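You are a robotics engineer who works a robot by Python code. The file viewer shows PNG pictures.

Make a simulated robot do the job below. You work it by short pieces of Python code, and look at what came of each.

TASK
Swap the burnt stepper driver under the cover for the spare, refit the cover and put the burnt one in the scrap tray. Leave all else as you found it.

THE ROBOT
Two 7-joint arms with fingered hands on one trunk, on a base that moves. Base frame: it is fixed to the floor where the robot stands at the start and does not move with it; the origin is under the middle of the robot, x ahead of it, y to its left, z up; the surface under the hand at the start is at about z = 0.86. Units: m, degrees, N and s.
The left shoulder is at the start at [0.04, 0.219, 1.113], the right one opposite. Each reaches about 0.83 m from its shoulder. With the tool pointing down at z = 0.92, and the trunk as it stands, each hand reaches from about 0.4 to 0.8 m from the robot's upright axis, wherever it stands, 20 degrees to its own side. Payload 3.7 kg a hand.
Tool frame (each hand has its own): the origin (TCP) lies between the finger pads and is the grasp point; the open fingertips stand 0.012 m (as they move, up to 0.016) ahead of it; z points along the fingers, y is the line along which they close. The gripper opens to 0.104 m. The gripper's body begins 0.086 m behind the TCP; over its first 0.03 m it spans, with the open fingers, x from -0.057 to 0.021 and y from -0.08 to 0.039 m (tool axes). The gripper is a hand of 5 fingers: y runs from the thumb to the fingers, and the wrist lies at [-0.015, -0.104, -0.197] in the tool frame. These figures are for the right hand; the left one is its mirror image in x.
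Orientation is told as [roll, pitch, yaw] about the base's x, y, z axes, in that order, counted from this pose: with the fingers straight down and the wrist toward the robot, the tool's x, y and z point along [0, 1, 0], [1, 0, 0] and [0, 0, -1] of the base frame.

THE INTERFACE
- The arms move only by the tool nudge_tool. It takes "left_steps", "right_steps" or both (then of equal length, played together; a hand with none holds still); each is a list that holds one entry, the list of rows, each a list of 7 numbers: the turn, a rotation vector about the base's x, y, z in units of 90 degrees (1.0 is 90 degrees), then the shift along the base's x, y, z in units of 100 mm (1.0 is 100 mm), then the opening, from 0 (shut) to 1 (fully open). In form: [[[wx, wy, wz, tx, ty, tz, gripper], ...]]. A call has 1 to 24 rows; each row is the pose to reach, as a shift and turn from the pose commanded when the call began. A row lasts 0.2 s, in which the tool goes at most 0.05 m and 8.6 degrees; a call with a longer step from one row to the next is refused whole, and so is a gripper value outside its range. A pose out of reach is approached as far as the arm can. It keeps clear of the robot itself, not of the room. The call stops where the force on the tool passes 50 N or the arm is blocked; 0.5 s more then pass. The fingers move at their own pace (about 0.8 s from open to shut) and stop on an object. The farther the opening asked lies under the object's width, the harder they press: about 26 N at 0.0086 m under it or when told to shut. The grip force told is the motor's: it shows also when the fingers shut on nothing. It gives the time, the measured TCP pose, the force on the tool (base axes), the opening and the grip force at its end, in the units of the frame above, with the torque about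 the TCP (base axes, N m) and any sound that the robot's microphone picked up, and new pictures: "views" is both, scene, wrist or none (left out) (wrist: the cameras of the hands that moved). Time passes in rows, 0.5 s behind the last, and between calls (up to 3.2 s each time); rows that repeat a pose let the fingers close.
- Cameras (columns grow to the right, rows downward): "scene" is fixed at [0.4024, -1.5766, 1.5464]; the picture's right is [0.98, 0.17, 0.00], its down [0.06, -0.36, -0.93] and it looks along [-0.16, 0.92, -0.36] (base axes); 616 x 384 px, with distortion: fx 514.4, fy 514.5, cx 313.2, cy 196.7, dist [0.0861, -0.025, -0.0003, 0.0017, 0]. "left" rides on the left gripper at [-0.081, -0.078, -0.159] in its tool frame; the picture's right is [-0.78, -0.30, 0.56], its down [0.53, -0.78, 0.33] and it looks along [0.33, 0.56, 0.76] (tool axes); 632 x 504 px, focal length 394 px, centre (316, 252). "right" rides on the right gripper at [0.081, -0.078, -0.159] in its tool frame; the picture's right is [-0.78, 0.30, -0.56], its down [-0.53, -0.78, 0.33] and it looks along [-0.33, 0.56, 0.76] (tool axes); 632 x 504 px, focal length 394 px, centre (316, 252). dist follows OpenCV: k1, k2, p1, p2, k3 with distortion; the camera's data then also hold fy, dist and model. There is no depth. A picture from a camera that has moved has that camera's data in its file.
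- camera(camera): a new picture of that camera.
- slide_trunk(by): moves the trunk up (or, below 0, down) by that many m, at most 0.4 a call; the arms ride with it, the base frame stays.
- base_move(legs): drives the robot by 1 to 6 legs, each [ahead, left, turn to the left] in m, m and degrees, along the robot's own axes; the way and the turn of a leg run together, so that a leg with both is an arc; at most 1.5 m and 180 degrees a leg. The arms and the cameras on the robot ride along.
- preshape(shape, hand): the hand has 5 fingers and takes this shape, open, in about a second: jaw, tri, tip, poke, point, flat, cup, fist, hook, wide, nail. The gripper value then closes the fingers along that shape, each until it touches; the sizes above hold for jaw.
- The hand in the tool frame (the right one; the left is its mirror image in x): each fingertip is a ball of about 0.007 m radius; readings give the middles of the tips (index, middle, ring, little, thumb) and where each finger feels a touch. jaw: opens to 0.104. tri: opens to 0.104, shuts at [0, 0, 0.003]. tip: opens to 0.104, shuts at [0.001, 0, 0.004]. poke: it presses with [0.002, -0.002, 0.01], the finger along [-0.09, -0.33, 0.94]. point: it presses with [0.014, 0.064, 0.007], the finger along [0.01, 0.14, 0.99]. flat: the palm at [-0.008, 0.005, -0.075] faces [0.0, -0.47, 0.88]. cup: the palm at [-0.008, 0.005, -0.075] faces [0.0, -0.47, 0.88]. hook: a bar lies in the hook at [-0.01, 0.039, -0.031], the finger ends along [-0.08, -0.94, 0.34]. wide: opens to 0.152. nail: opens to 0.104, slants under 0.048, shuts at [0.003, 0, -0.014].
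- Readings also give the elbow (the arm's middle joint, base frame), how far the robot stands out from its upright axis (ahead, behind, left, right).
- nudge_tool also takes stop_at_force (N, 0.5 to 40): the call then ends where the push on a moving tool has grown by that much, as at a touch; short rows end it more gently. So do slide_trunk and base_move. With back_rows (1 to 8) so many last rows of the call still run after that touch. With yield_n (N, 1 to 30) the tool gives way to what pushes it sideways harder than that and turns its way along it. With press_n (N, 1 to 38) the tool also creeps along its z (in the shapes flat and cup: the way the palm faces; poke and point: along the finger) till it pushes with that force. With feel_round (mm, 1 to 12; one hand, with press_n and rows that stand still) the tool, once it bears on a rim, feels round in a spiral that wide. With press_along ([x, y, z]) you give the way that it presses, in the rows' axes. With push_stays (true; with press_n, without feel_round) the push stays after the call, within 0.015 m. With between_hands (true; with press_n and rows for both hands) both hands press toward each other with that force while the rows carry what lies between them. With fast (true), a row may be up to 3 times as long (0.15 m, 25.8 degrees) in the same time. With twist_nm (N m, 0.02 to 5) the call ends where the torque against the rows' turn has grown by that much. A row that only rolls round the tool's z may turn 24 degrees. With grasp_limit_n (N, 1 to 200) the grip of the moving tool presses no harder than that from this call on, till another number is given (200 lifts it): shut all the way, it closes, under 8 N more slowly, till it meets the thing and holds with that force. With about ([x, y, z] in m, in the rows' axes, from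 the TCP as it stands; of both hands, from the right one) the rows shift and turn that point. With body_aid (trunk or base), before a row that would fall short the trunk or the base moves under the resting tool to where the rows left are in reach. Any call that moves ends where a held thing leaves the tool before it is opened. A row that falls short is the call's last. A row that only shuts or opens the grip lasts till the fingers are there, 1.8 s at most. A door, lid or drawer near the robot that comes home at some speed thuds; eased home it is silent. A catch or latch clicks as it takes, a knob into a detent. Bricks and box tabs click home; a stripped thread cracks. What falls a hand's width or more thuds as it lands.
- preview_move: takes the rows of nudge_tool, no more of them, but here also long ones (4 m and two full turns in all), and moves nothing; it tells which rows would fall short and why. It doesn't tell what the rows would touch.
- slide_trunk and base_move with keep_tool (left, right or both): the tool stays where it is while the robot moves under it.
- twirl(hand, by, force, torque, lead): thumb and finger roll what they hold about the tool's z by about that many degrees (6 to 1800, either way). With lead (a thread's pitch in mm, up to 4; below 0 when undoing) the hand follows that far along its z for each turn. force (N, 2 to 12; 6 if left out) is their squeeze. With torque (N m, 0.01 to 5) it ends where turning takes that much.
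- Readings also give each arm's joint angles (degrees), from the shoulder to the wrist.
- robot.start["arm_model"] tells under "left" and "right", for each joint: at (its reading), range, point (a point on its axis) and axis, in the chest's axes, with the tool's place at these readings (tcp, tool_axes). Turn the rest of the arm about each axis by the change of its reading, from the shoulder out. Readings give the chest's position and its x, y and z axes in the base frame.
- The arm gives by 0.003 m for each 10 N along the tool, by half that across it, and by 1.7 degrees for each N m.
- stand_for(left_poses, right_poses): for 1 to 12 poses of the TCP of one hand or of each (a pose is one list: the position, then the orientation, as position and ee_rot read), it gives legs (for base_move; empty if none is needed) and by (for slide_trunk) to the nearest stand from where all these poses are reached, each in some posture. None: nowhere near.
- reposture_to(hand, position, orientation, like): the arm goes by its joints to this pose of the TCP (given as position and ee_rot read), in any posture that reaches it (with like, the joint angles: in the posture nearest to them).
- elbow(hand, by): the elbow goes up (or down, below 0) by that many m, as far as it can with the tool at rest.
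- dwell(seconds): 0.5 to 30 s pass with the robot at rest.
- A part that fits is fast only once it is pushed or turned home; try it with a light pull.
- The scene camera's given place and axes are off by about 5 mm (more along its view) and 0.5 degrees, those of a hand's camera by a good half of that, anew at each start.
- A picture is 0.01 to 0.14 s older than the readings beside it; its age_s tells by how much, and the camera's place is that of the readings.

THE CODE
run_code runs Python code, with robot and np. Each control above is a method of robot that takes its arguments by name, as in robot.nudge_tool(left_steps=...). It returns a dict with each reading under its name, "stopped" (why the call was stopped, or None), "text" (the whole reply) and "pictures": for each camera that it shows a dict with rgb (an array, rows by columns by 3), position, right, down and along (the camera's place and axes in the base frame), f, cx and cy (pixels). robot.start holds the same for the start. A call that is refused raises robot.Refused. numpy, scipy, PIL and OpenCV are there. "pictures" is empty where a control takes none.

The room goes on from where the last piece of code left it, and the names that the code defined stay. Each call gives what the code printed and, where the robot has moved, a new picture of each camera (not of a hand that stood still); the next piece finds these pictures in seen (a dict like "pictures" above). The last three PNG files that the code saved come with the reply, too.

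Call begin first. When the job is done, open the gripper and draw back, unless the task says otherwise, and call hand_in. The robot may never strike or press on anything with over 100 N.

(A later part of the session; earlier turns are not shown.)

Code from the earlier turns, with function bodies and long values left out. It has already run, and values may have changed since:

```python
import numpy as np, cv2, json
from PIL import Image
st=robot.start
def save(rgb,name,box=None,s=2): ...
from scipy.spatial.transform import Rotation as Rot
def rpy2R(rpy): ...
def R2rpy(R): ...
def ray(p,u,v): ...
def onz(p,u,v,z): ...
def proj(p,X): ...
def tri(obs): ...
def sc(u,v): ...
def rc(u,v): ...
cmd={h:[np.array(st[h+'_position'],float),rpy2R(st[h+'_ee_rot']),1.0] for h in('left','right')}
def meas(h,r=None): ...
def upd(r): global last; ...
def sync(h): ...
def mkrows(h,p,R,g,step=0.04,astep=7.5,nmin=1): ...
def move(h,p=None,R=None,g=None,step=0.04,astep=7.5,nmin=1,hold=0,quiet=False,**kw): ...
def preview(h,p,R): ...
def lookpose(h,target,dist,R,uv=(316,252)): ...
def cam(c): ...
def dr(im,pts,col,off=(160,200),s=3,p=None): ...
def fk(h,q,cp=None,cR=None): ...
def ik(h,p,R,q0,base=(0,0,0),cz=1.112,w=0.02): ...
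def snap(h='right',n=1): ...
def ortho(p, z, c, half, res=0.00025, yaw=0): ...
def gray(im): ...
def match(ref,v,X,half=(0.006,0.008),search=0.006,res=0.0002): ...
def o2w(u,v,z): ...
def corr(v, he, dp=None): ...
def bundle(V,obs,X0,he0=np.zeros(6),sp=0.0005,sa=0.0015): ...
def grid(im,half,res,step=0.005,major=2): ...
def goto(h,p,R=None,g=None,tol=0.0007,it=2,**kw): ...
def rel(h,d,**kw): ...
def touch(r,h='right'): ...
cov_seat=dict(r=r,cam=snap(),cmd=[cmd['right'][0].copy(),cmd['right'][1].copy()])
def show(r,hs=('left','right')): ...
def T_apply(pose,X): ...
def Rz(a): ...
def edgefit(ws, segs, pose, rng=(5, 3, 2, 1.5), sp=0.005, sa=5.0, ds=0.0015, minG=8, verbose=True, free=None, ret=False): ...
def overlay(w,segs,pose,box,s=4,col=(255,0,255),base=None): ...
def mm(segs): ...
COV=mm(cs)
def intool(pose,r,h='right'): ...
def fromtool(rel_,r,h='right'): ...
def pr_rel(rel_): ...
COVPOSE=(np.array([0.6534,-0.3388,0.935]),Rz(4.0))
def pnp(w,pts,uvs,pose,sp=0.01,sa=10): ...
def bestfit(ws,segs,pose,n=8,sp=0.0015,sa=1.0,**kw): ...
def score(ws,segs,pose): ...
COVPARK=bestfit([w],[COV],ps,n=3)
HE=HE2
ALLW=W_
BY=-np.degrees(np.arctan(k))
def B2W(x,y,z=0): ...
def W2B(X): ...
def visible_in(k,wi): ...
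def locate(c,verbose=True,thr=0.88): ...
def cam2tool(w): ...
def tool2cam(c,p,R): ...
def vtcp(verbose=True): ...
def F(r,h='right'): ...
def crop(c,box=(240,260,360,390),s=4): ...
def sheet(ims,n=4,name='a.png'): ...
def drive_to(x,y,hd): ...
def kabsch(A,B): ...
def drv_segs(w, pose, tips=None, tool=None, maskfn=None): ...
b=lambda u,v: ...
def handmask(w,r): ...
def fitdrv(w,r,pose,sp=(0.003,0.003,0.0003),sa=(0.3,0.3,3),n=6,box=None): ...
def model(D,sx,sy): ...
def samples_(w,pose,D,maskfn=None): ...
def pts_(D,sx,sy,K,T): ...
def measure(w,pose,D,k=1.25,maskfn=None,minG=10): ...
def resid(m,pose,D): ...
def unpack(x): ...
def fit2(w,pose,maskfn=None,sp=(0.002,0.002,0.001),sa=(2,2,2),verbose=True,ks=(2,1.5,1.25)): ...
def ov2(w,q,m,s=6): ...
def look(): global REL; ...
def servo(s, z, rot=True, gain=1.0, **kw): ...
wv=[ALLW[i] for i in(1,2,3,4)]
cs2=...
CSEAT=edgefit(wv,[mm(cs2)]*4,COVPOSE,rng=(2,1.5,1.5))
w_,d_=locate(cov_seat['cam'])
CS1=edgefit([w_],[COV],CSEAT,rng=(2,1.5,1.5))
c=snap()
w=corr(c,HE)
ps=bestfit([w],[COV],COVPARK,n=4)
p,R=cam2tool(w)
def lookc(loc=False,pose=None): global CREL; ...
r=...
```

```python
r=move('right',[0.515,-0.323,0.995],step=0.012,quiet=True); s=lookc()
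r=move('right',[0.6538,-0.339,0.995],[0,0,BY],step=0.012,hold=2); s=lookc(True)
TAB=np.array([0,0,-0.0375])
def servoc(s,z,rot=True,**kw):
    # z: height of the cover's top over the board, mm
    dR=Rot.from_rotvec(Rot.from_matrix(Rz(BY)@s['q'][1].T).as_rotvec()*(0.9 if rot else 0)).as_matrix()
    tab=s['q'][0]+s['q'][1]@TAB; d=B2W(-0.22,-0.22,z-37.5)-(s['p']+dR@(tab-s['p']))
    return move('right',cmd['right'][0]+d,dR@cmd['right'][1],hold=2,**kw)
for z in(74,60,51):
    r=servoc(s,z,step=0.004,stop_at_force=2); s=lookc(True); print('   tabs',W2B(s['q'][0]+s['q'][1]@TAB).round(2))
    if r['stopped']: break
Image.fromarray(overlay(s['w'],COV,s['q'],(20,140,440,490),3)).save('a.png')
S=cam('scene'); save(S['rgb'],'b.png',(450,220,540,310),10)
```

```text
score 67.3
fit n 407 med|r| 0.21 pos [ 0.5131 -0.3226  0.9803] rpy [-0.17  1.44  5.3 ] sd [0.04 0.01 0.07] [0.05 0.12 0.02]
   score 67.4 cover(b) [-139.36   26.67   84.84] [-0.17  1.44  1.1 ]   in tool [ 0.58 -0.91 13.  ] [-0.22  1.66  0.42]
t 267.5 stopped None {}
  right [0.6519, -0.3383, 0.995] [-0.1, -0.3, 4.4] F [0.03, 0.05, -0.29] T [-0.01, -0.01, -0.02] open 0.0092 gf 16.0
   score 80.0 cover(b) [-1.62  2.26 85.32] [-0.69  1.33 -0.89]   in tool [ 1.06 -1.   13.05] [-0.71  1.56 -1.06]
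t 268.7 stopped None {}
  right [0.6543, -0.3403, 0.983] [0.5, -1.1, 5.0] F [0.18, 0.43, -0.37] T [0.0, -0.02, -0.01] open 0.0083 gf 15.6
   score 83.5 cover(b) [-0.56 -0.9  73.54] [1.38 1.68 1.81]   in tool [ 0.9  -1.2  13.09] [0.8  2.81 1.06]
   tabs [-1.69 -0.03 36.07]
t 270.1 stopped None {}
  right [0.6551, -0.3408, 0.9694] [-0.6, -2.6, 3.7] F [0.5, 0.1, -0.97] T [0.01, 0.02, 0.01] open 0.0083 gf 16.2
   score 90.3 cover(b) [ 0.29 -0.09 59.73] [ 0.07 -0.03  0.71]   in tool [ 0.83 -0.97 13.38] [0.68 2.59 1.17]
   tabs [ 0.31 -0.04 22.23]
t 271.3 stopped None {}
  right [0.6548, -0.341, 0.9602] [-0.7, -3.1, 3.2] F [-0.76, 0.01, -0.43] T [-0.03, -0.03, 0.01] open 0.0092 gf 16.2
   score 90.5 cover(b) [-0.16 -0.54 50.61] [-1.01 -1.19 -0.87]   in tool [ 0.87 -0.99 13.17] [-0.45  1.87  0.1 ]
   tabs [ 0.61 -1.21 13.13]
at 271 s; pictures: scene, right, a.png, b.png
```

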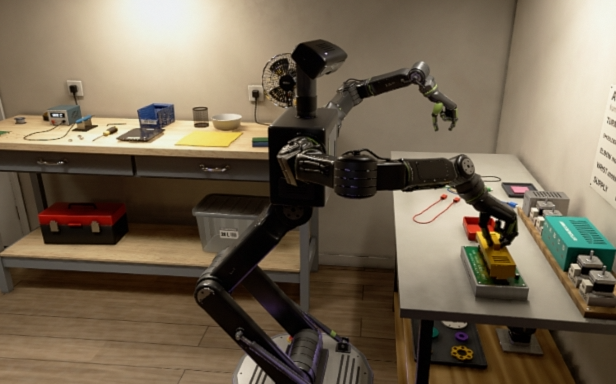

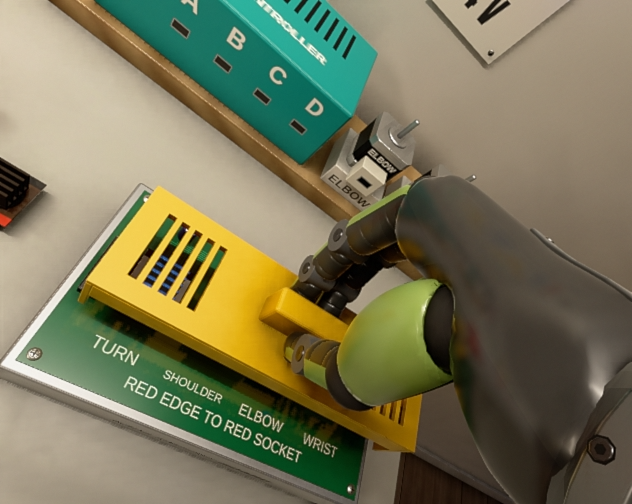

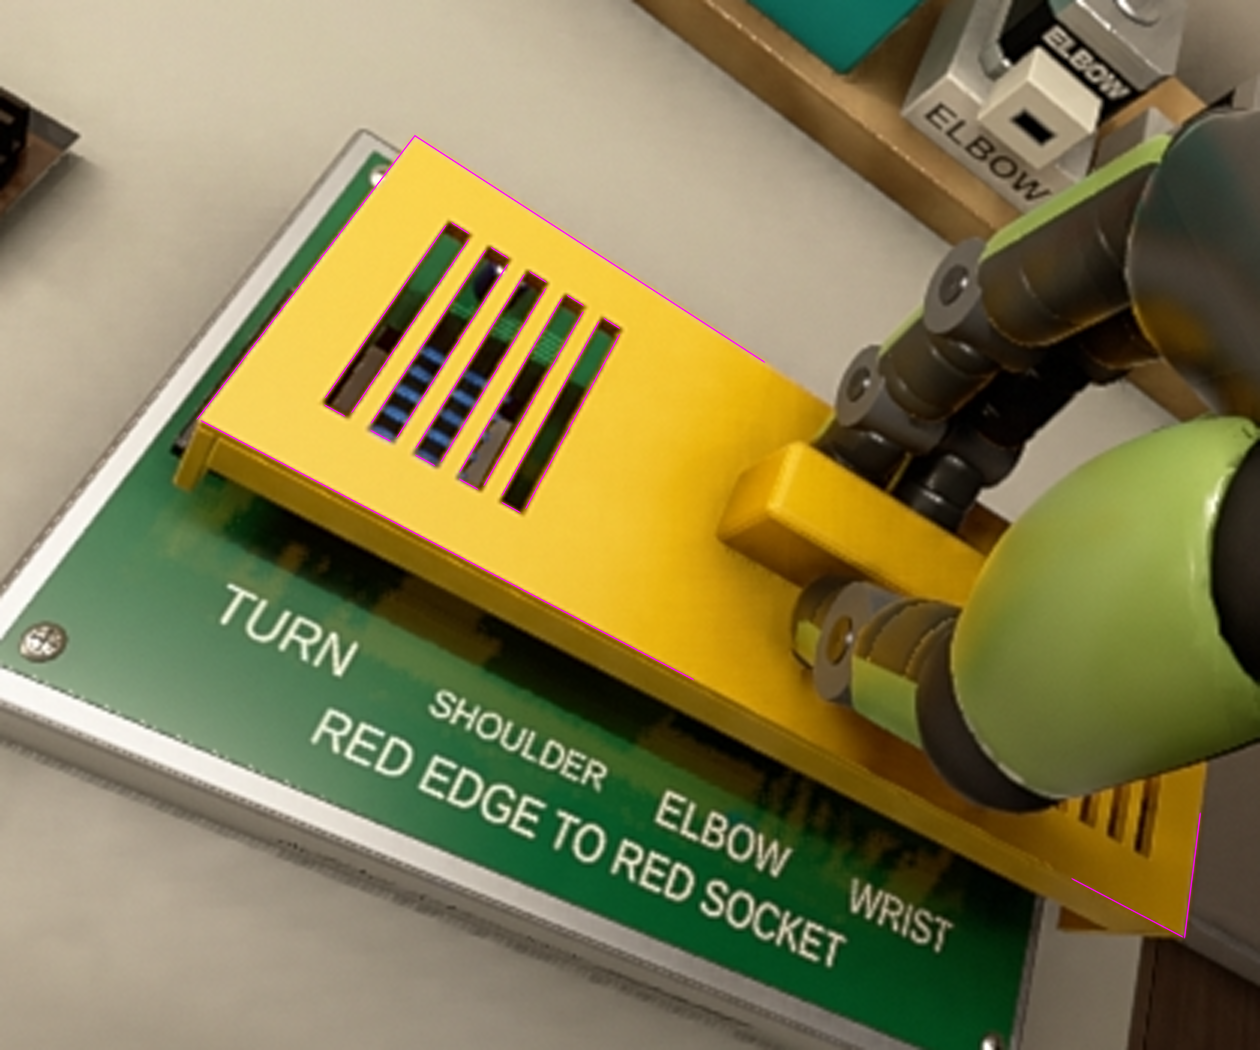

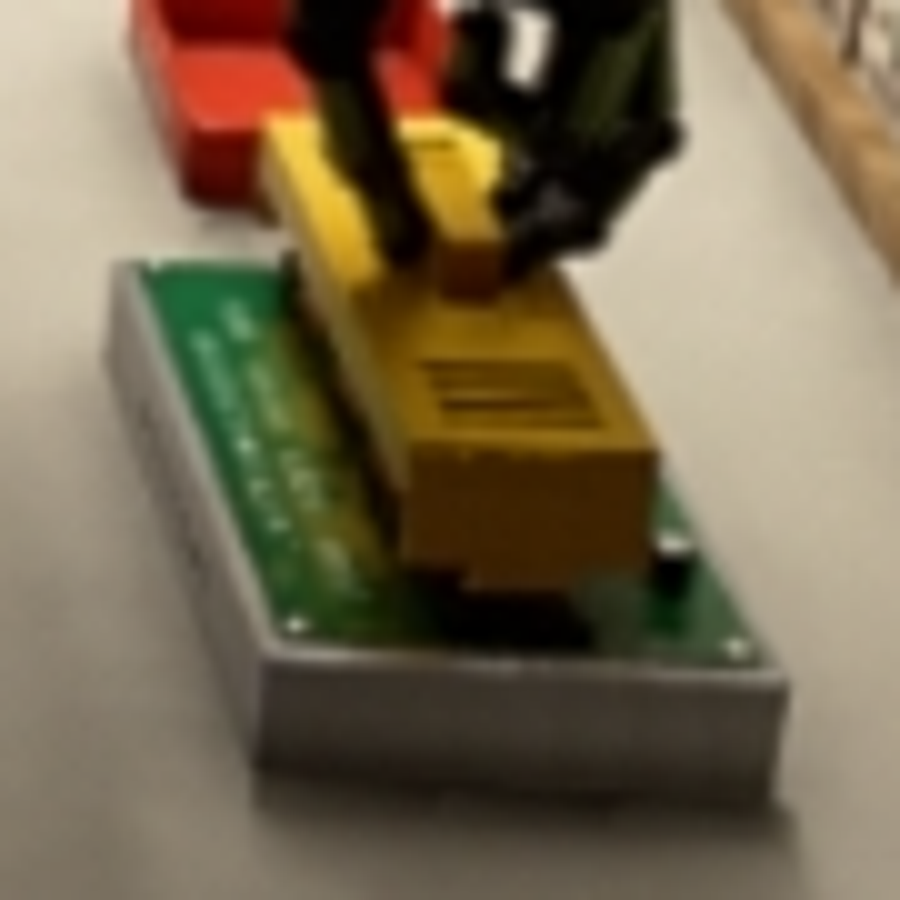

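```python
def ends(s):
    return [W2B(s['q'][0]+s['q'][1]@np.array([0,y,-0.0375])).round(2) for y in(0.092,-0.092)]
z=50.0
for i in range(14):
    r=servoc(s,z,step=0.002); s=lookc(True); e=ends(s); print('   ends',e)
    if F(r)[2]>1.2 or r['stopped'] or 'heard' in r: break
    ok=max(abs(e[0][0]+0.22),abs(e[1][0]+0.22))<0.7 and abs((e[0][1]+e[1][1])/2+0.22)<0.5
    zc=W2B(s['q'][0])[2]
    if zc>47.3 and not ok: z=max(zc-0.5,47.8)
    else: z=zc-1.5
    if zc<41.2: break
```

```text
t 272.0 stopped None {}
  right [0.6544, -0.3408, 0.9597] [0.3, -1.9, 3.7] F [-0.22, -0.07, -0.79] T [-0.02, -0.02, 0.01] open 0.0092 gf 16.1
   score 91.1 cover(b) [-0.69 -0.08 50.1 ] [-0.15  0.12 -0.33]   in tool [ 0.88 -0.99 13.13] [-0.43  1.87  0.12]
   ends [array([-0.23, 91.82, 12.37]), array([ -1.3 , -92.17,  12.84])]
t 272.9 stopped None {}
  right [0.6524, -0.3409, 0.959] [0.3, -1.9, 3.7] F [-0.29, -0.18, -0.27] T [0.0, 0.04, -0.02] open 0.0092 gf 16.2
   score 90.5 cover(b) [-0.57 -0.75 49.84] [-0.2   0.07 -0.39]   in tool [ 0.87 -0.99 13.17] [-0.46  1.84  0.1 ]
   ends [array([ 0.01, 91.12, 12.03]), array([ -1.25, -92.87,  12.66])]
t 273.6 stopped None {}
  right [0.654, -0.3416, 0.9581] [0.4, -1.7, 4.2] F [0.3, 0.15, -0.68] T [0.01, -0.01, 0.0] open 0.0092 gf 16.9
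   score 89.1 cover(b) [-0.53 -0.13 49.37] [-0.14  0.01  0.11]   in tool [ 0.88 -0.99 13.15] [-0.43  1.86  0.12]
   ends [array([-0.72, 91.78, 11.64]), array([ -0.36, -92.22,  12.09])]
t 274.3 stopped None {}
  right [0.6552, -0.3406, 0.9563] [0.3, -1.7, 4.2] F [0.01, 0.17, -0.8] T [-0.01, -0.01, -0.02] open 0.0092 gf 16.2
   score 90.2 cover(b) [ 0.39 -0.06 47.71] [-0.11  0.11  0.15]   in tool [ 0.88 -0.98 13.14] [-0.42  1.87  0.13]
   ends [array([ 0.08, 91.86, 10.04]), array([  0.56, -92.13,  10.38])]
t 275.0 stopped None {}
  right [0.6537, -0.3405, 0.9586] [0.8, -2.2, 4.2] F [-0.09, 0.17, -0.46] T [-0.02, -0.01, -0.03] open 0.0092 gf 15.6
   score 91.6 cover(b) [-0.35 -0.19 48.06] [ 0.33 -0.18  0.15]   in tool [ 0.88 -1.01 13.12] [-0.43  1.89  0.11]
   ends [array([-0.48, 92.03, 11.09]), array([  0.  , -91.97,  10.02])]
t 275.9 stopped None {}
  right [0.6555, -0.3416, 0.957] [0.2, -1.7, 4.2] F [-0.04, -0.33, -0.49] T [0.0, 0.0, -0.03] open 0.0092 gf 15.6
   score 92.1 cover(b) [ 0.33 -1.12 46.48] [-0.22  0.15  0.14]   in tool [ 0.88 -1.01 13.11] [-0.43  1.85  0.12]
   ends [array([ 0.  , 90.74,  8.63]), array([  0.46, -93.26,   9.32])]
t 276.6 stopped None {}
  right [0.6543, -0.3414, 0.9549] [0.6, -1.9, 3.9] F [0.12, -0.38, -0.57] T [-0.02, 0.02, 0.04] open 0.0092 gf 16.4
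   score 92.7 cover(b) [-0.44 -0.33 44.59] [ 0.2  -0.11 -0.16]   in tool [ 0.87 -0.95 13.16] [-0.49  1.72  0.12]
   ends [array([-0.11, 91.8 ,  7.41]), array([ -0.62, -92.2 ,   6.77])]
t 277.3 stopped None {}
  right [0.6539, -0.3402, 0.9539] [0.6, -1.9, 3.9] F [0.46, -0.68, -0.69] T [0.03, 0.01, 0.03] open 0.0092 gf 16.2
   score 93.0 cover(b) [-0.36  0.11 43.54] [ 0.   -0.85 -0.14]   in tool [ 0.84 -0.9  12.98] [-0.64  1.08  0.14]
   ends [array([ 0.43, 92.11,  6.05]), array([ -0.04, -91.89,   6.05])]
t 278.0 stopped None {}
  right [0.6558, -0.3399, 0.9519] [0.5, -1.2, 4.0] F [-0.08, 0.04, -0.51] T [-0.01, 0.02, 0.02] open 0.0092 gf 15.9
   score 93.3 cover(b) [ 0.3   0.4  42.04] [-0.41  0.73 -0.02]   in tool [ 0.74 -0.99 13.15] [-0.98  2.06  0.22]
   ends [array([-0.16, 92.13,  3.88]), array([ -0.2 , -91.87,   5.21])]
t 278.7 stopped None {}
  right [0.6555, -0.3416, 0.9499] [0.6, -1.7, 3.9] F [-0.12, -0.16, -0.61] T [0.0, -0.03, 0.0] open 0.0092 gf 16.1
   score 91.6 cover(b) [-0.34 -0.34 40.8 ] [ 0.04  0.28 -0.12]   in tool [ 0.85 -0.98 13.17] [-0.53  1.98  0.14]
   ends [array([-0.34, 91.69,  3.37]), array([ -0.72, -92.31,   3.23])]
at 279 s; pictures: scene, right
```

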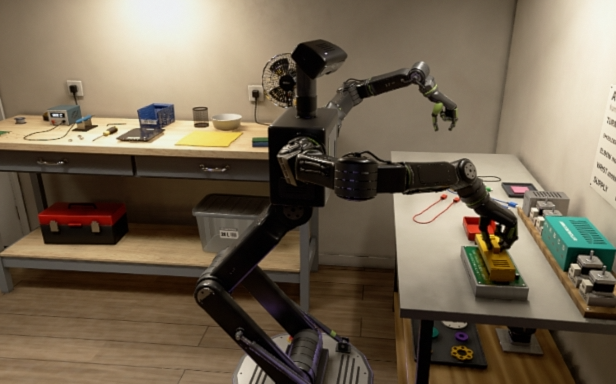

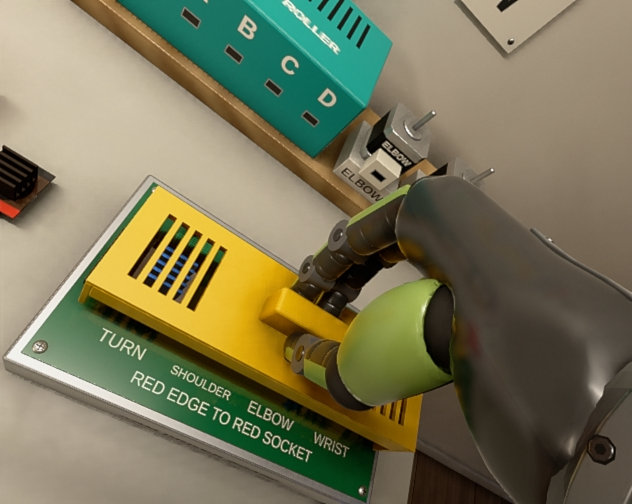

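```python
for i in range(12):
    r=rel('right',[0,0,-0.0008],hold=2); s=lookc(True)
    if F(r)[2]>13 or r['stopped'] or 'heard' in r: break
print(ends(s))
```

```text
t 279.4 stopped None {}
  right [0.6555, -0.3415, 0.9499] [0.6, -1.7, 3.9] F [-0.04, 0.27, -0.87] T [0.0, -0.02, -0.02] open 0.0092 gf 15.9
   score 94.0 cover(b) [-0.35 -0.32 40.8 ] [ 0.12  0.27 -0.28]   in tool [ 0.83 -1.   13.14] [-0.47  1.95 -0.02]
t 280.1 stopped None {}
  right [0.6544, -0.3414, 0.9483] [0.6, -1.7, 4.1] F [0.49, 0.08, 0.19] T [-0.03, 0.0, 0.02] open 0.0091 gf 16.4
   score 94.2 cover(b) [-0.18 -0.56 39.76] [-0.1   0.34 -0.25]   in tool [ 0.63 -1.03 13.1 ] [-0.68  2.09 -0.08]
t 280.8 stopped None {}
  right [0.6544, -0.3413, 0.9482] [0.5, -1.8, 3.9] F [-0.29, -0.18, 1.79] T [0.02, -0.03, 0.06] open 0.0091 gf 15.9
   score 95.6 cover(b) [-0.2  -0.54 39.73] [-0.1   0.31 -0.24]   in tool [ 0.53 -1.06 12.93] [-0.66  2.08 -0.  ]
t 281.5 stopped None {'heard': 'snap'}
  right [0.6544, -0.341, 0.9481] [0.6, -1.9, 4.1] F [-0.9, 0.66, 4.01] T [-0.02, 0.01, 0.04] open 0.0091 gf 16.2
   score 95.2 cover(b) [-0.23 -0.21 39.81] [-0.14  0.23 -0.24]   in tool [ 0.61 -1.09 12.8 ] [-0.75  2.05 -0.06]
[array([ 0.  , 91.69,  2.08]), array([ -0.76, -92.3 ,   2.54])]
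at 282 s; pictures: scene
```

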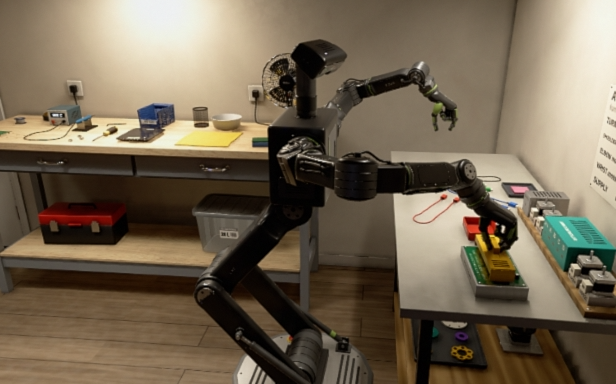

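```python
for i in range(8):
    r=rel('right',[0,0,0.0007],hold=2)
    if F(r)[2]<-2.2 or r['stopped'] or 'heard' in r: break
s=lookc(True)
for i in range(5):
    r=rel('right',[0,0,-0.0006],hold=2)
    if F(r)[2]>-0.5: break
r=move('right',g=0.33,hold=3)
r=rel('right',[0,0,0.04],step=0.008,hold=1)
s=lookc(True,pose=CS1)
r=move('right',[0.655,-0.25,1.0],[0,0,4],step=0.02,quiet=True)
r=upd(robot.preshape(shape='tip',hand='right')); cmd['right'][2]=1
r=move('right',[0.664,-0.179,0.97],[0,0,4],g=0.26,step=0.02,hold=2,quiet=True)
r=goto('right',[0.664,-0.179,0.915],[0,0,4],step=0.012,hold=2,stop_at_force=3)
c=snap(); w=corr(c,HE)
Image.fromarray(grid(ortho(w,0.8698,(0.664,-0.179),(0.03,0.03),0.00007),(0.03,0.03),0.00007)).save('a.png'); print(cam2tool(w)[0])
```

```text
t 282.2 stopped None {}
  right [0.6545, -0.3414, 0.9482] [0.5, -1.8, 3.9] F [-0.98, 0.43, 3.09] T [0.01, -0.01, 0.01] open 0.0089 gf 16.1
t 282.9 stopped None {}
  right [0.6544, -0.3413, 0.9483] [0.5, -1.7, 4.0] F [-0.64, -0.72, 1.18] T [-0.02, -0.01, -0.03] open 0.0088 gf 15.9
t 283.6 stopped None {}
  right [0.6544, -0.3413, 0.9484] [0.5, -1.7, 4.0] F [-0.21, -0.47, 0.5] T [0.01, -0.01, -0.03] open 0.0088 gf 16.0
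t 284.3 stopped None {}
  right [0.6544, -0.3415, 0.9486] [0.5, -1.7, 3.9] F [-0.14, 1.22, -1.34] T [0.0, -0.02, 0.02] open 0.0088 gf 15.7
t 285.0 stopped None {}
  right [0.6544, -0.3416, 0.9486] [0.6, -1.9, 3.8] F [-0.58, 1.15, -2.17] T [0.0, 0.0, -0.02] open 0.0088 gf 16.2
t 285.7 stopped None {}
  right [0.6544, -0.3414, 0.9488] [0.5, -1.7, 3.9] F [-0.31, 1.06, -4.0] T [-0.01, -0.01, 0.0] open 0.0087 gf 15.4
   score 94.9 cover(b) [-0.28 -0.21 39.99] [-0.26  0.16 -0.27]   in tool [ 0.99 -1.14 13.37] [-0.82  1.84  0.  ]
t 286.4 stopped None {}
  right [0.6542, -0.3413, 0.9488] [0.5, -1.8, 3.9] F [1.43, 0.46, -4.13] T [-0.03, -0.02, -0.01] open 0.0087 gf 16.0
t 287.1 stopped None {}
  right [0.6543, -0.3413, 0.9487] [0.5, -1.8, 3.9] F [0.85, 0.09, -3.88] T [0.01, -0.03, 0.0] open 0.0087 gf 15.8
t 287.8 stopped None {}
  right [0.6544, -0.3414, 0.9486] [0.5, -1.8, 3.9] F [-1.12, 0.82, -1.54] T [-0.03, 0.03, -0.03] open 0.0087 gf 15.6
t 288.5 stopped None {}
  right [0.6544, -0.3414, 0.9486] [0.5, -1.8, 3.9] F [-0.9, 1.36, -0.48] T [-0.04, 0.02, 0.0] open 0.0087 gf 16.1
t 290.3 stopped None {}
  right [0.6536, -0.3417, 0.949] [0.5, -1.8, 3.9] F [0.39, 0.1, 0.27] T [-0.02, 0.02, 0.01] open 0.0354 gf 0.2
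t 291.9 stopped None {}
  right [0.6539, -0.3418, 0.9882] [0.4, -1.8, 3.9] F [0.3, -0.1, 0.0] T [0.0, 0.01, -0.02] open 0.0354 gf 0.0
   score 93.5 cover(b) [-0.25 -0.23 40.06] [-0.    0.09 -0.24]   in tool [ 0.8  -1.49 52.93] [-0.6   1.83  0.03]
t 300.4 stopped None {}
  right [0.664, -0.1806, 0.9144] [0.0, 0.0, 4.0] F [-0.22, 0.01, 0.19] T [0.0, 0.01, 0.0] open 0.0293 gf 0.1
[ 0.6644 -0.1804  0.9134]
at 300 s; pictures: scene, right, a.png
```

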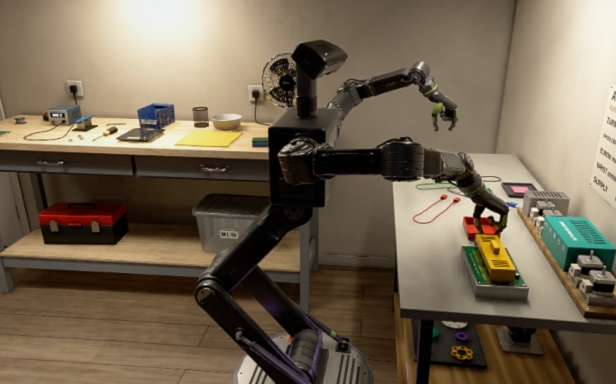

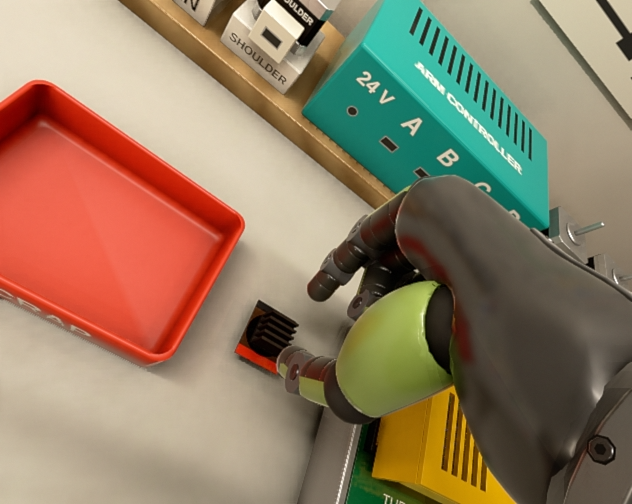

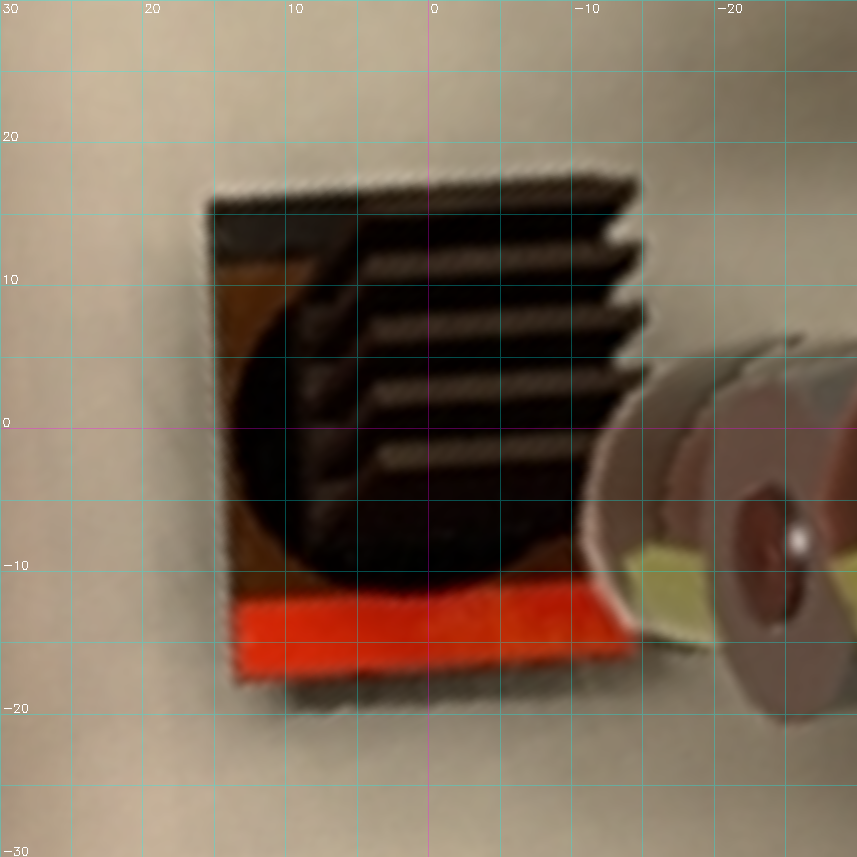

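```python
r=move('right',cmd['right'][0]+[0,0.0015,-0.0315],step=0.005,hold=2,stop_at_force=2); print(touch(r))
r=move('right',g=0.0,hold=3,grasp_limit_n=20); print(r['right_fingertips'],touch(r))
r=rel('right',[0,0,0.006],hold=1,stop_at_force=6)
r=rel('right',[0,0,0.05],step=0.012,hold=1); c1=snap()
t=preview('right',[0.660,-0.073,0.885],[0,0,4]); print(t)
if t.startswith('every') and r['right_opening']>0.008:
    r=goto('right',[0.660,-0.073,0.94],[0,0,4],step=0.015,hold=1)
c2=snap(); sheet([crop(c,(180,230,400,430),3) for c in(c1,c2)],2)
```

```text
t 302.4 stopped None {}
  right [0.6642, -0.1789, 0.8813] [0.0, 0.0, 4.0] F [-0.02, -0.13, 0.25] T [0.01, -0.04, 0.01] open 0.0293 gf 0.0
{}
t 304.5 stopped None {}
  right [0.6633, -0.1792, 0.881] [0.0, 0.0, 4.0] F [-0.03, -0.13, 0.29] T [0.01, -0.02, 0.0] open 0.0147 gf 19.8
[[0.0075, 0.0121, 0.0041], [-0.009, -0.0029, -0.058], [-0.0255, -0.006, -0.0643], [-0.0358, -0.0072, -0.0682], [0.0008, -0.0142, 0.0024]] {'right_touch': [[0.0066, 0.0095, 0.004], None, None, None, [0.0026, -0.01, 0.0037]]}
t 305.4 stopped None {}
  right [0.6643, -0.1788, 0.8885] [0.0, 0.0, 4.0] F [0.2, -0.2, 0.1] T [0.0, 0.03, 0.03] open 0.0152 gf 19.6
t 306.7 stopped None {}
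  right [0.6647, -0.1791, 0.9384] [0.0, 0.0, 4.0] F [-1.0, 0.7, -0.2] T [0.03, -0.03, 0.01] open 0.0149 gf 20.4
every row is in reach
right fingertips at the last pose, as now bent (base frame): [[0.673, -0.072, 0.881], [0.659, -0.084, 0.942], [0.658, -0.1, 0.95], [0.658, -0.112, 0.955], [0.646, -0.073, 0.882]]
t 309.9 stopped None {}
  right [0.6599, -0.0735, 0.9417] [0.0, 0.0, 4.0] F [-0.8, -0.3, 0.3] T [0.02, -0.01, -0.01] open 0.0151 gf 20.1
at 310 s; pictures: scene, right, a.png
```

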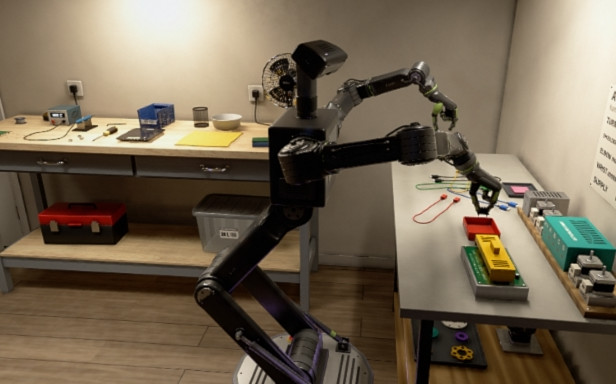

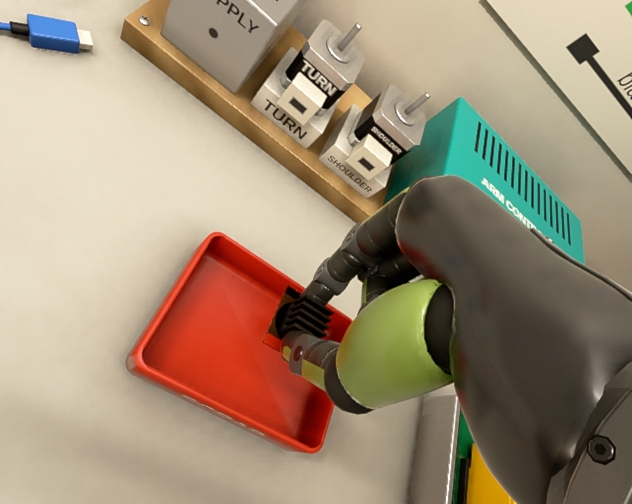

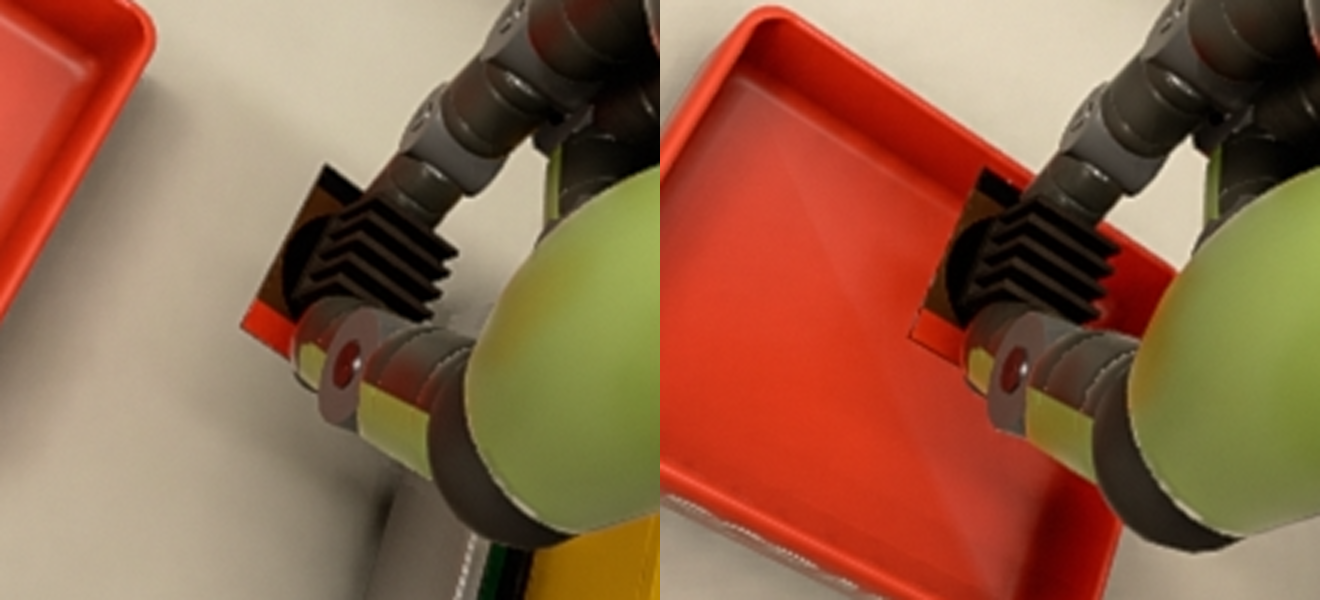

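```python
r=move('right',[0.659,-0.073,0.893],step=0.006,stop_at_force=2,hold=1)
if not r['stopped']:
    for i in range(16):
        r=rel('right',[0,0,-0.001],hold=2,quiet=True); print(r['right_position'],F(r),r['stopped'])
        if F(r)[2]>0.9 or r['stopped']: break
c1=snap()
r=move('right',g=0.17,hold=2); r=move('right',g=0.28,hold=3)
r=rel('right',[0,0,0.04],step=0.008,hold=1,stop_at_force=3)
r=rel('right',[0,0,0.06],step=0.02)
r=move('right',[0.55,-0.22,1.06],[0,0,0],g=1.0,hold=2)
c2=snap(); save(c1['rgb'],'a.png',(100,180,420,480),3); save(c2['rgb'],'b.png',None,2)
```

```text
t 312.7 stopped None {}
  right [0.6554, -0.0739, 0.8949] [0.0, 0.0, 4.0] F [0.0, 0.1, -0.3] T [0.0, 0.01, 0.03] open 0.0147 gf 19.3
[0.6555, -0.0739, 0.895] [ 0.29 -0.36 -0.44] None
[0.6573, -0.0743, 0.8923] [ 0.43  0.09 -0.27] None
[0.6567, -0.0752, 0.8908] [-0.11 -0.19 -0.67] None
[0.6576, -0.0759, 0.8898] [ 0.33  0.2  -0.4 ] None
[0.6566, -0.0747, 0.8886] [-0.27  0.23 -0.54] None
[0.6571, -0.0738, 0.8887] [0.09 0.13 0.3 ] None
[0.658, -0.0753, 0.8876] [0.24 0.   0.04] None
[0.6579, -0.0752, 0.8877] [ 0.34  0.43 -0.47] None
[0.6579, -0.0747, 0.8855] [0.01 0.2  1.88] None
t 319.8 stopped None {}
  right [0.658, -0.0747, 0.8855] [0.0, 0.0, 4.0] F [-0.18, 0.01, 1.9] T [0.01, -0.01, 0.02] open 0.0198 gf 0.0
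t 321.1 stopped None {}
  right [0.6575, -0.075, 0.8838] [0.0, 0.0, 4.0] F [0.12, -0.12, 0.43] T [-0.01, 0.0, -0.02] open 0.0305 gf 0.1
t 323.3 stopped None {}
  right [0.6561, -0.0746, 0.9266] [0.0, 0.0, 4.0] F [0.6, 0.5, 0.2] T [0.0, 0.01, 0.0] open 0.0305 gf 0.0
t 324.3 stopped None {}
  right [0.6594, -0.0738, 0.9862] [0.0, 0.0, 4.0] F [-1.1, -0.7, 0.2] T [0.0, -0.02, 0.0] open 0.0305 gf 0.2
t 326.1 stopped None {}
  right [0.5513, -0.2203, 1.0612] [-0.2, -0.1, -0.3] F [-0.17, -0.14, 0.35] T [0.0, -0.03, -0.01] open 0.104 gf 0.0
at 326 s; pictures: scene, right, a.png, b.png
```

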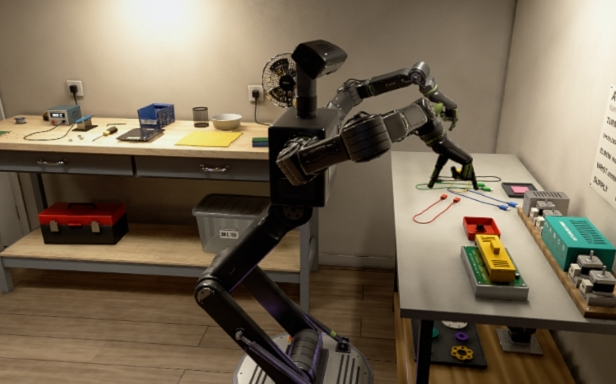

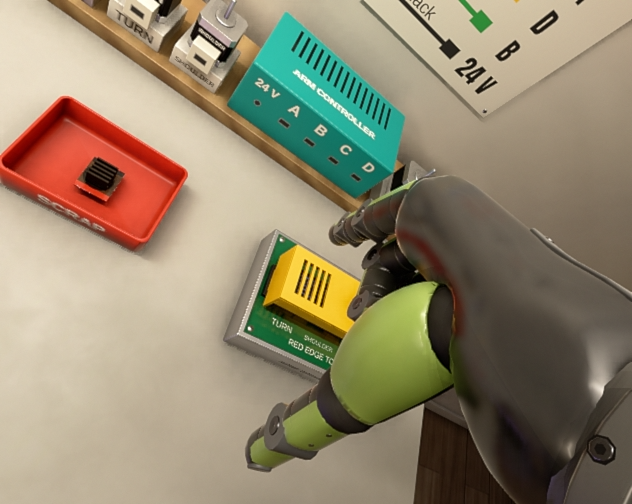

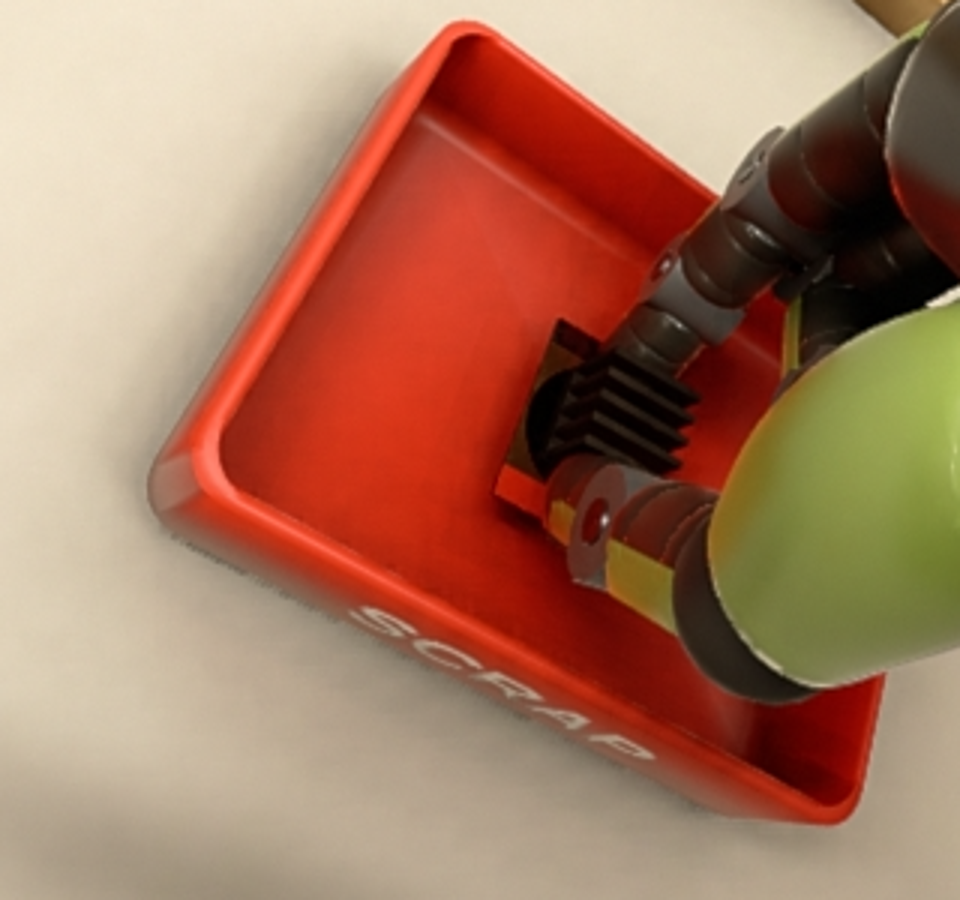

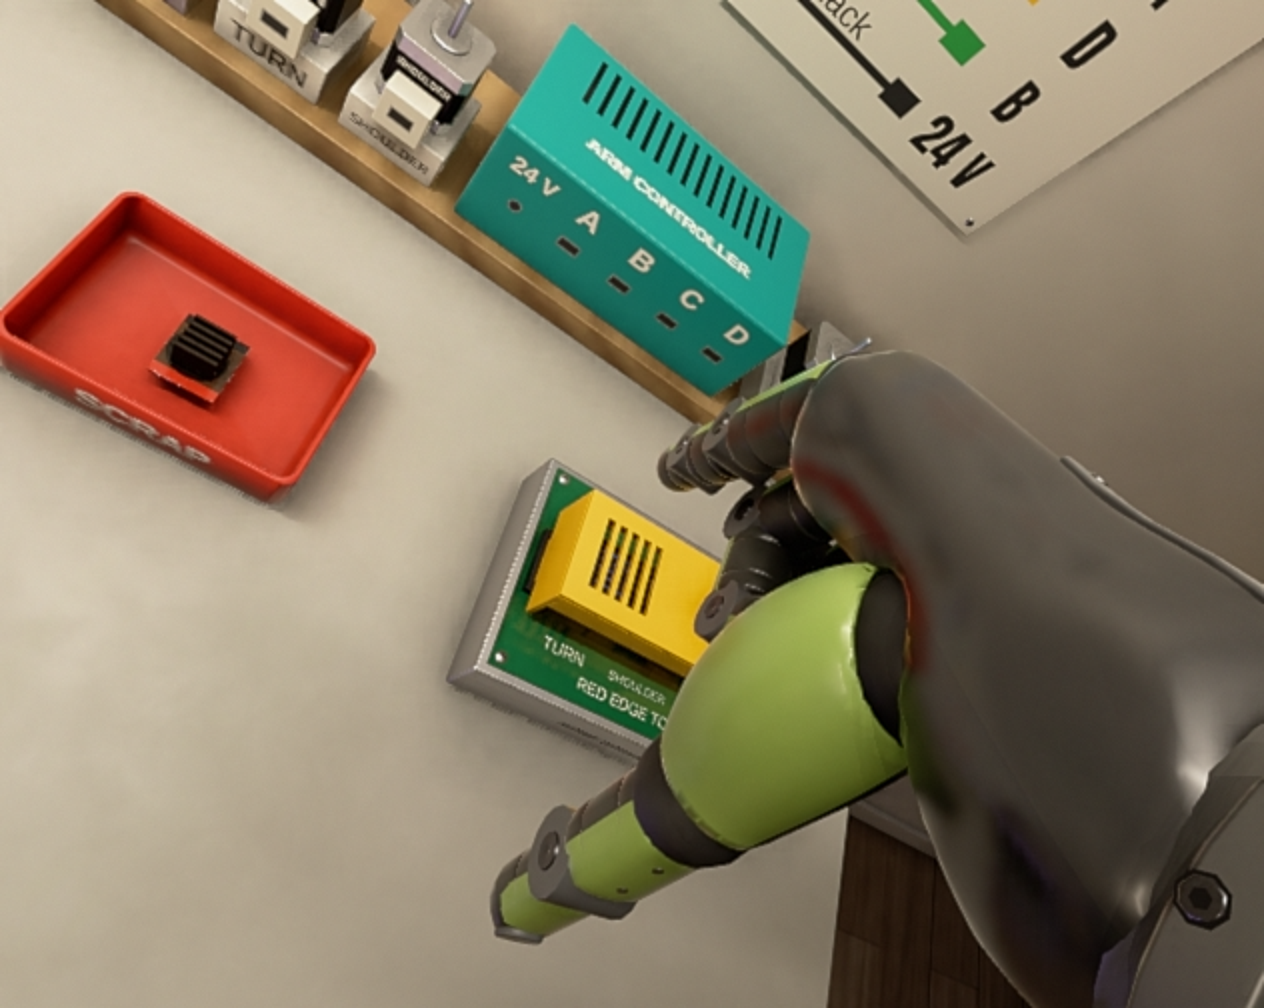

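```python
r=move('right',[0.56,-0.39,1.05],[0,0,0],hold=2,quiet=True)
cF=snap()
upd(robot.preshape(shape='jaw',hand='right')); upd(robot.preshape(shape='jaw',hand='left')); cmd['left'][2]=1; cmd['right'][2]=1
r=move('right',[0.55,-0.38,1.10],[0,0,0],g=1.0,quiet=True); r=move('left',g=1.0,hold=2,quiet=True)
r=drive_to(0.0,-0.03,0)
SF=cam('scene')
sheet([crop(x,(380,140,616,330),4) for x in(st['pictures']['scene'],SF)],2)
save(cF['rgb'],'b.png',(0,40,420,380),3)
```

```text
t 333.8 stopped None {}
  left [0.4576, 0.397, 1.0802] [0.1, 0.0, 9.8] F [1.1, 0.3, -0.3] T [0.01, 0.02, -0.02] open 0.0988 gf 0.2
  right [0.4455, -0.3419, 1.1033] [-0.2, -0.2, -0.4] F [0.3, -0.1, 0.0] T [-0.01, -0.01, -0.01] open 0.1028 gf 0.1
[-0.0001, -0.0282, -0.7]
at 334 s; pictures: scene, right, left, a.png, b.png
```

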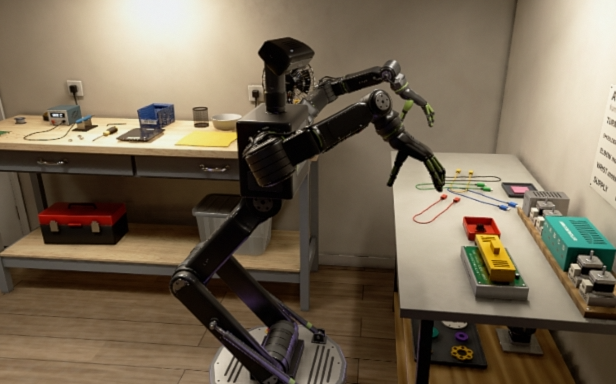

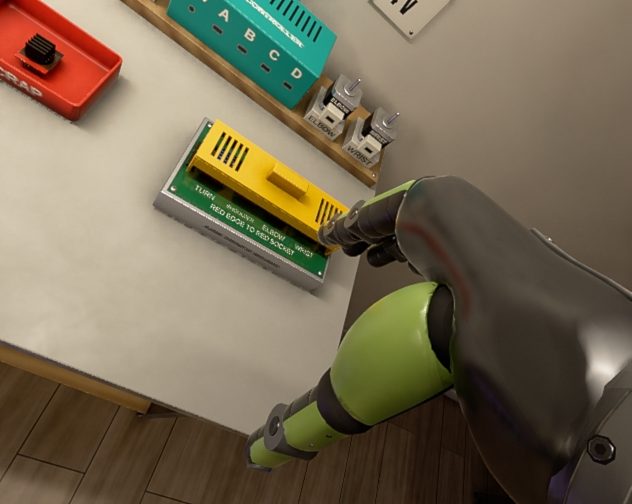

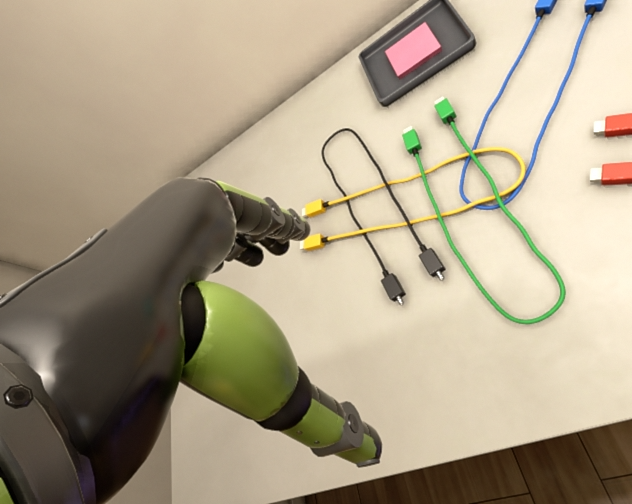

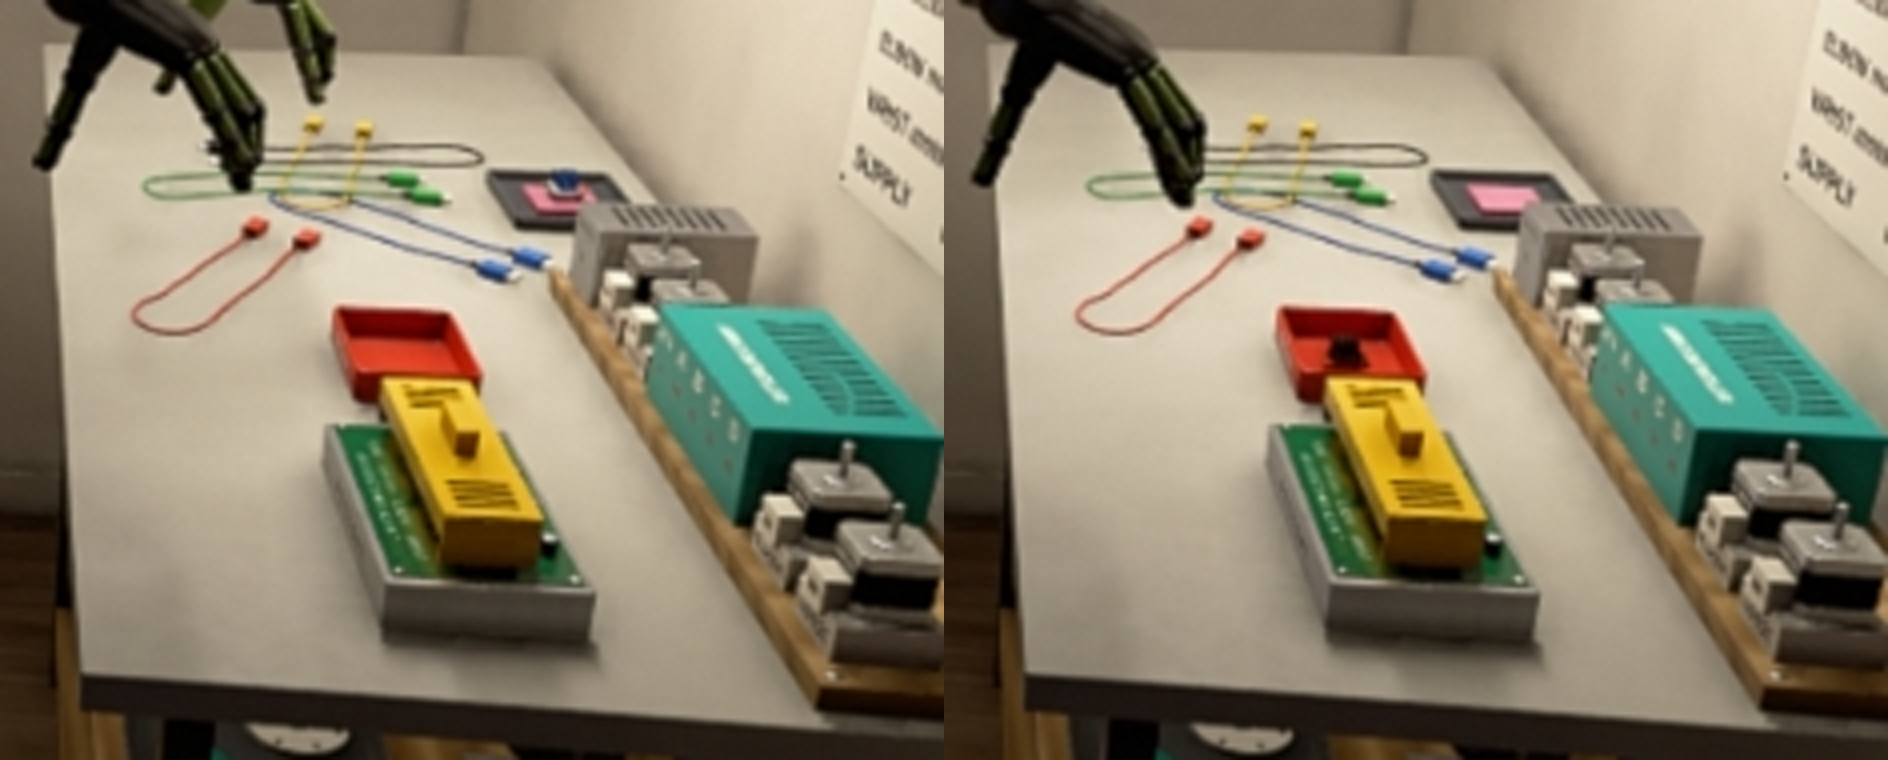

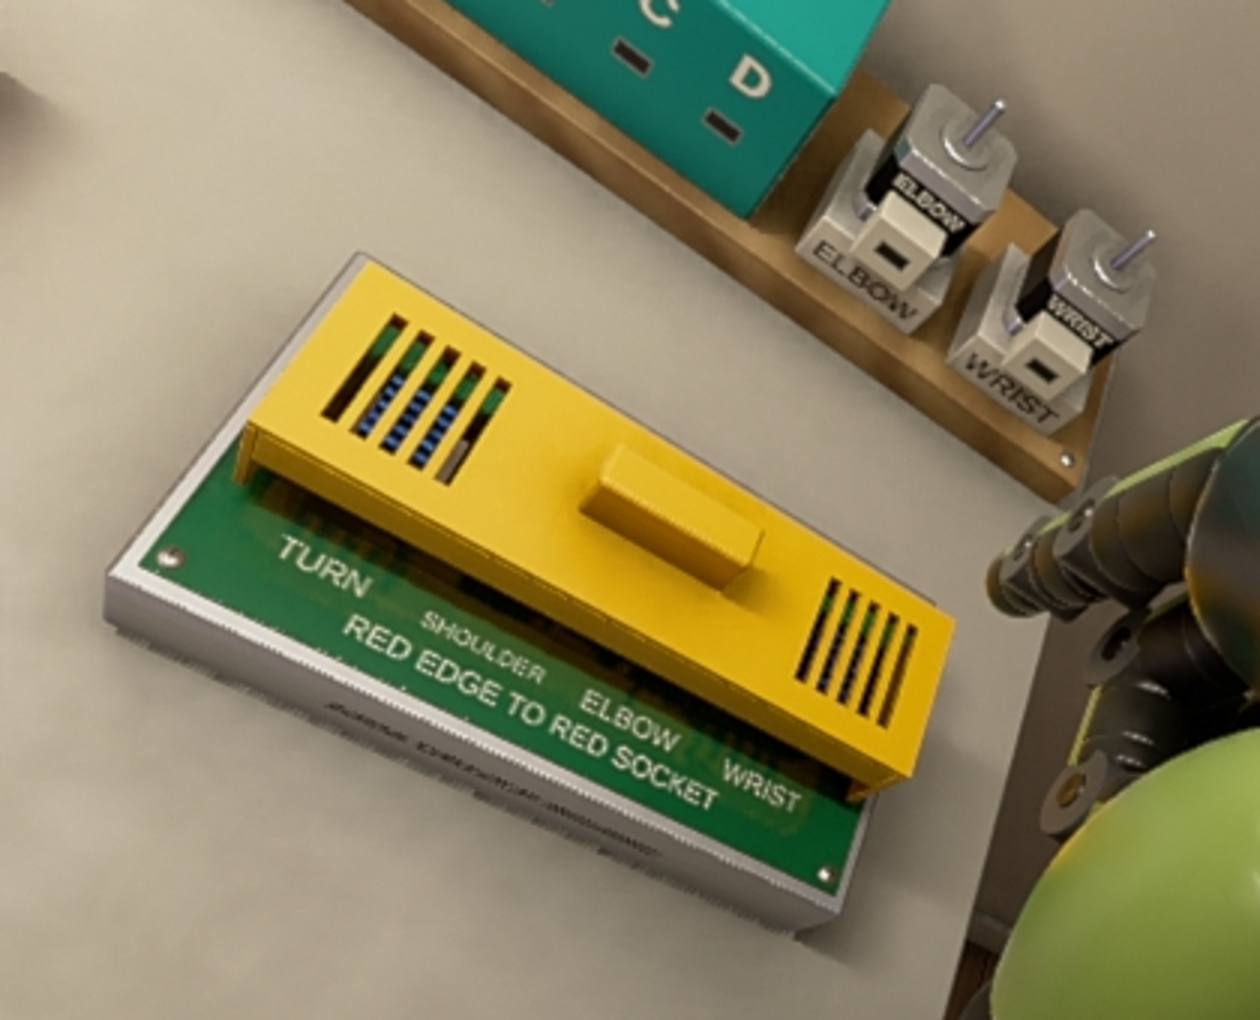

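Request:
hand_in()

```text
Handed in.
```

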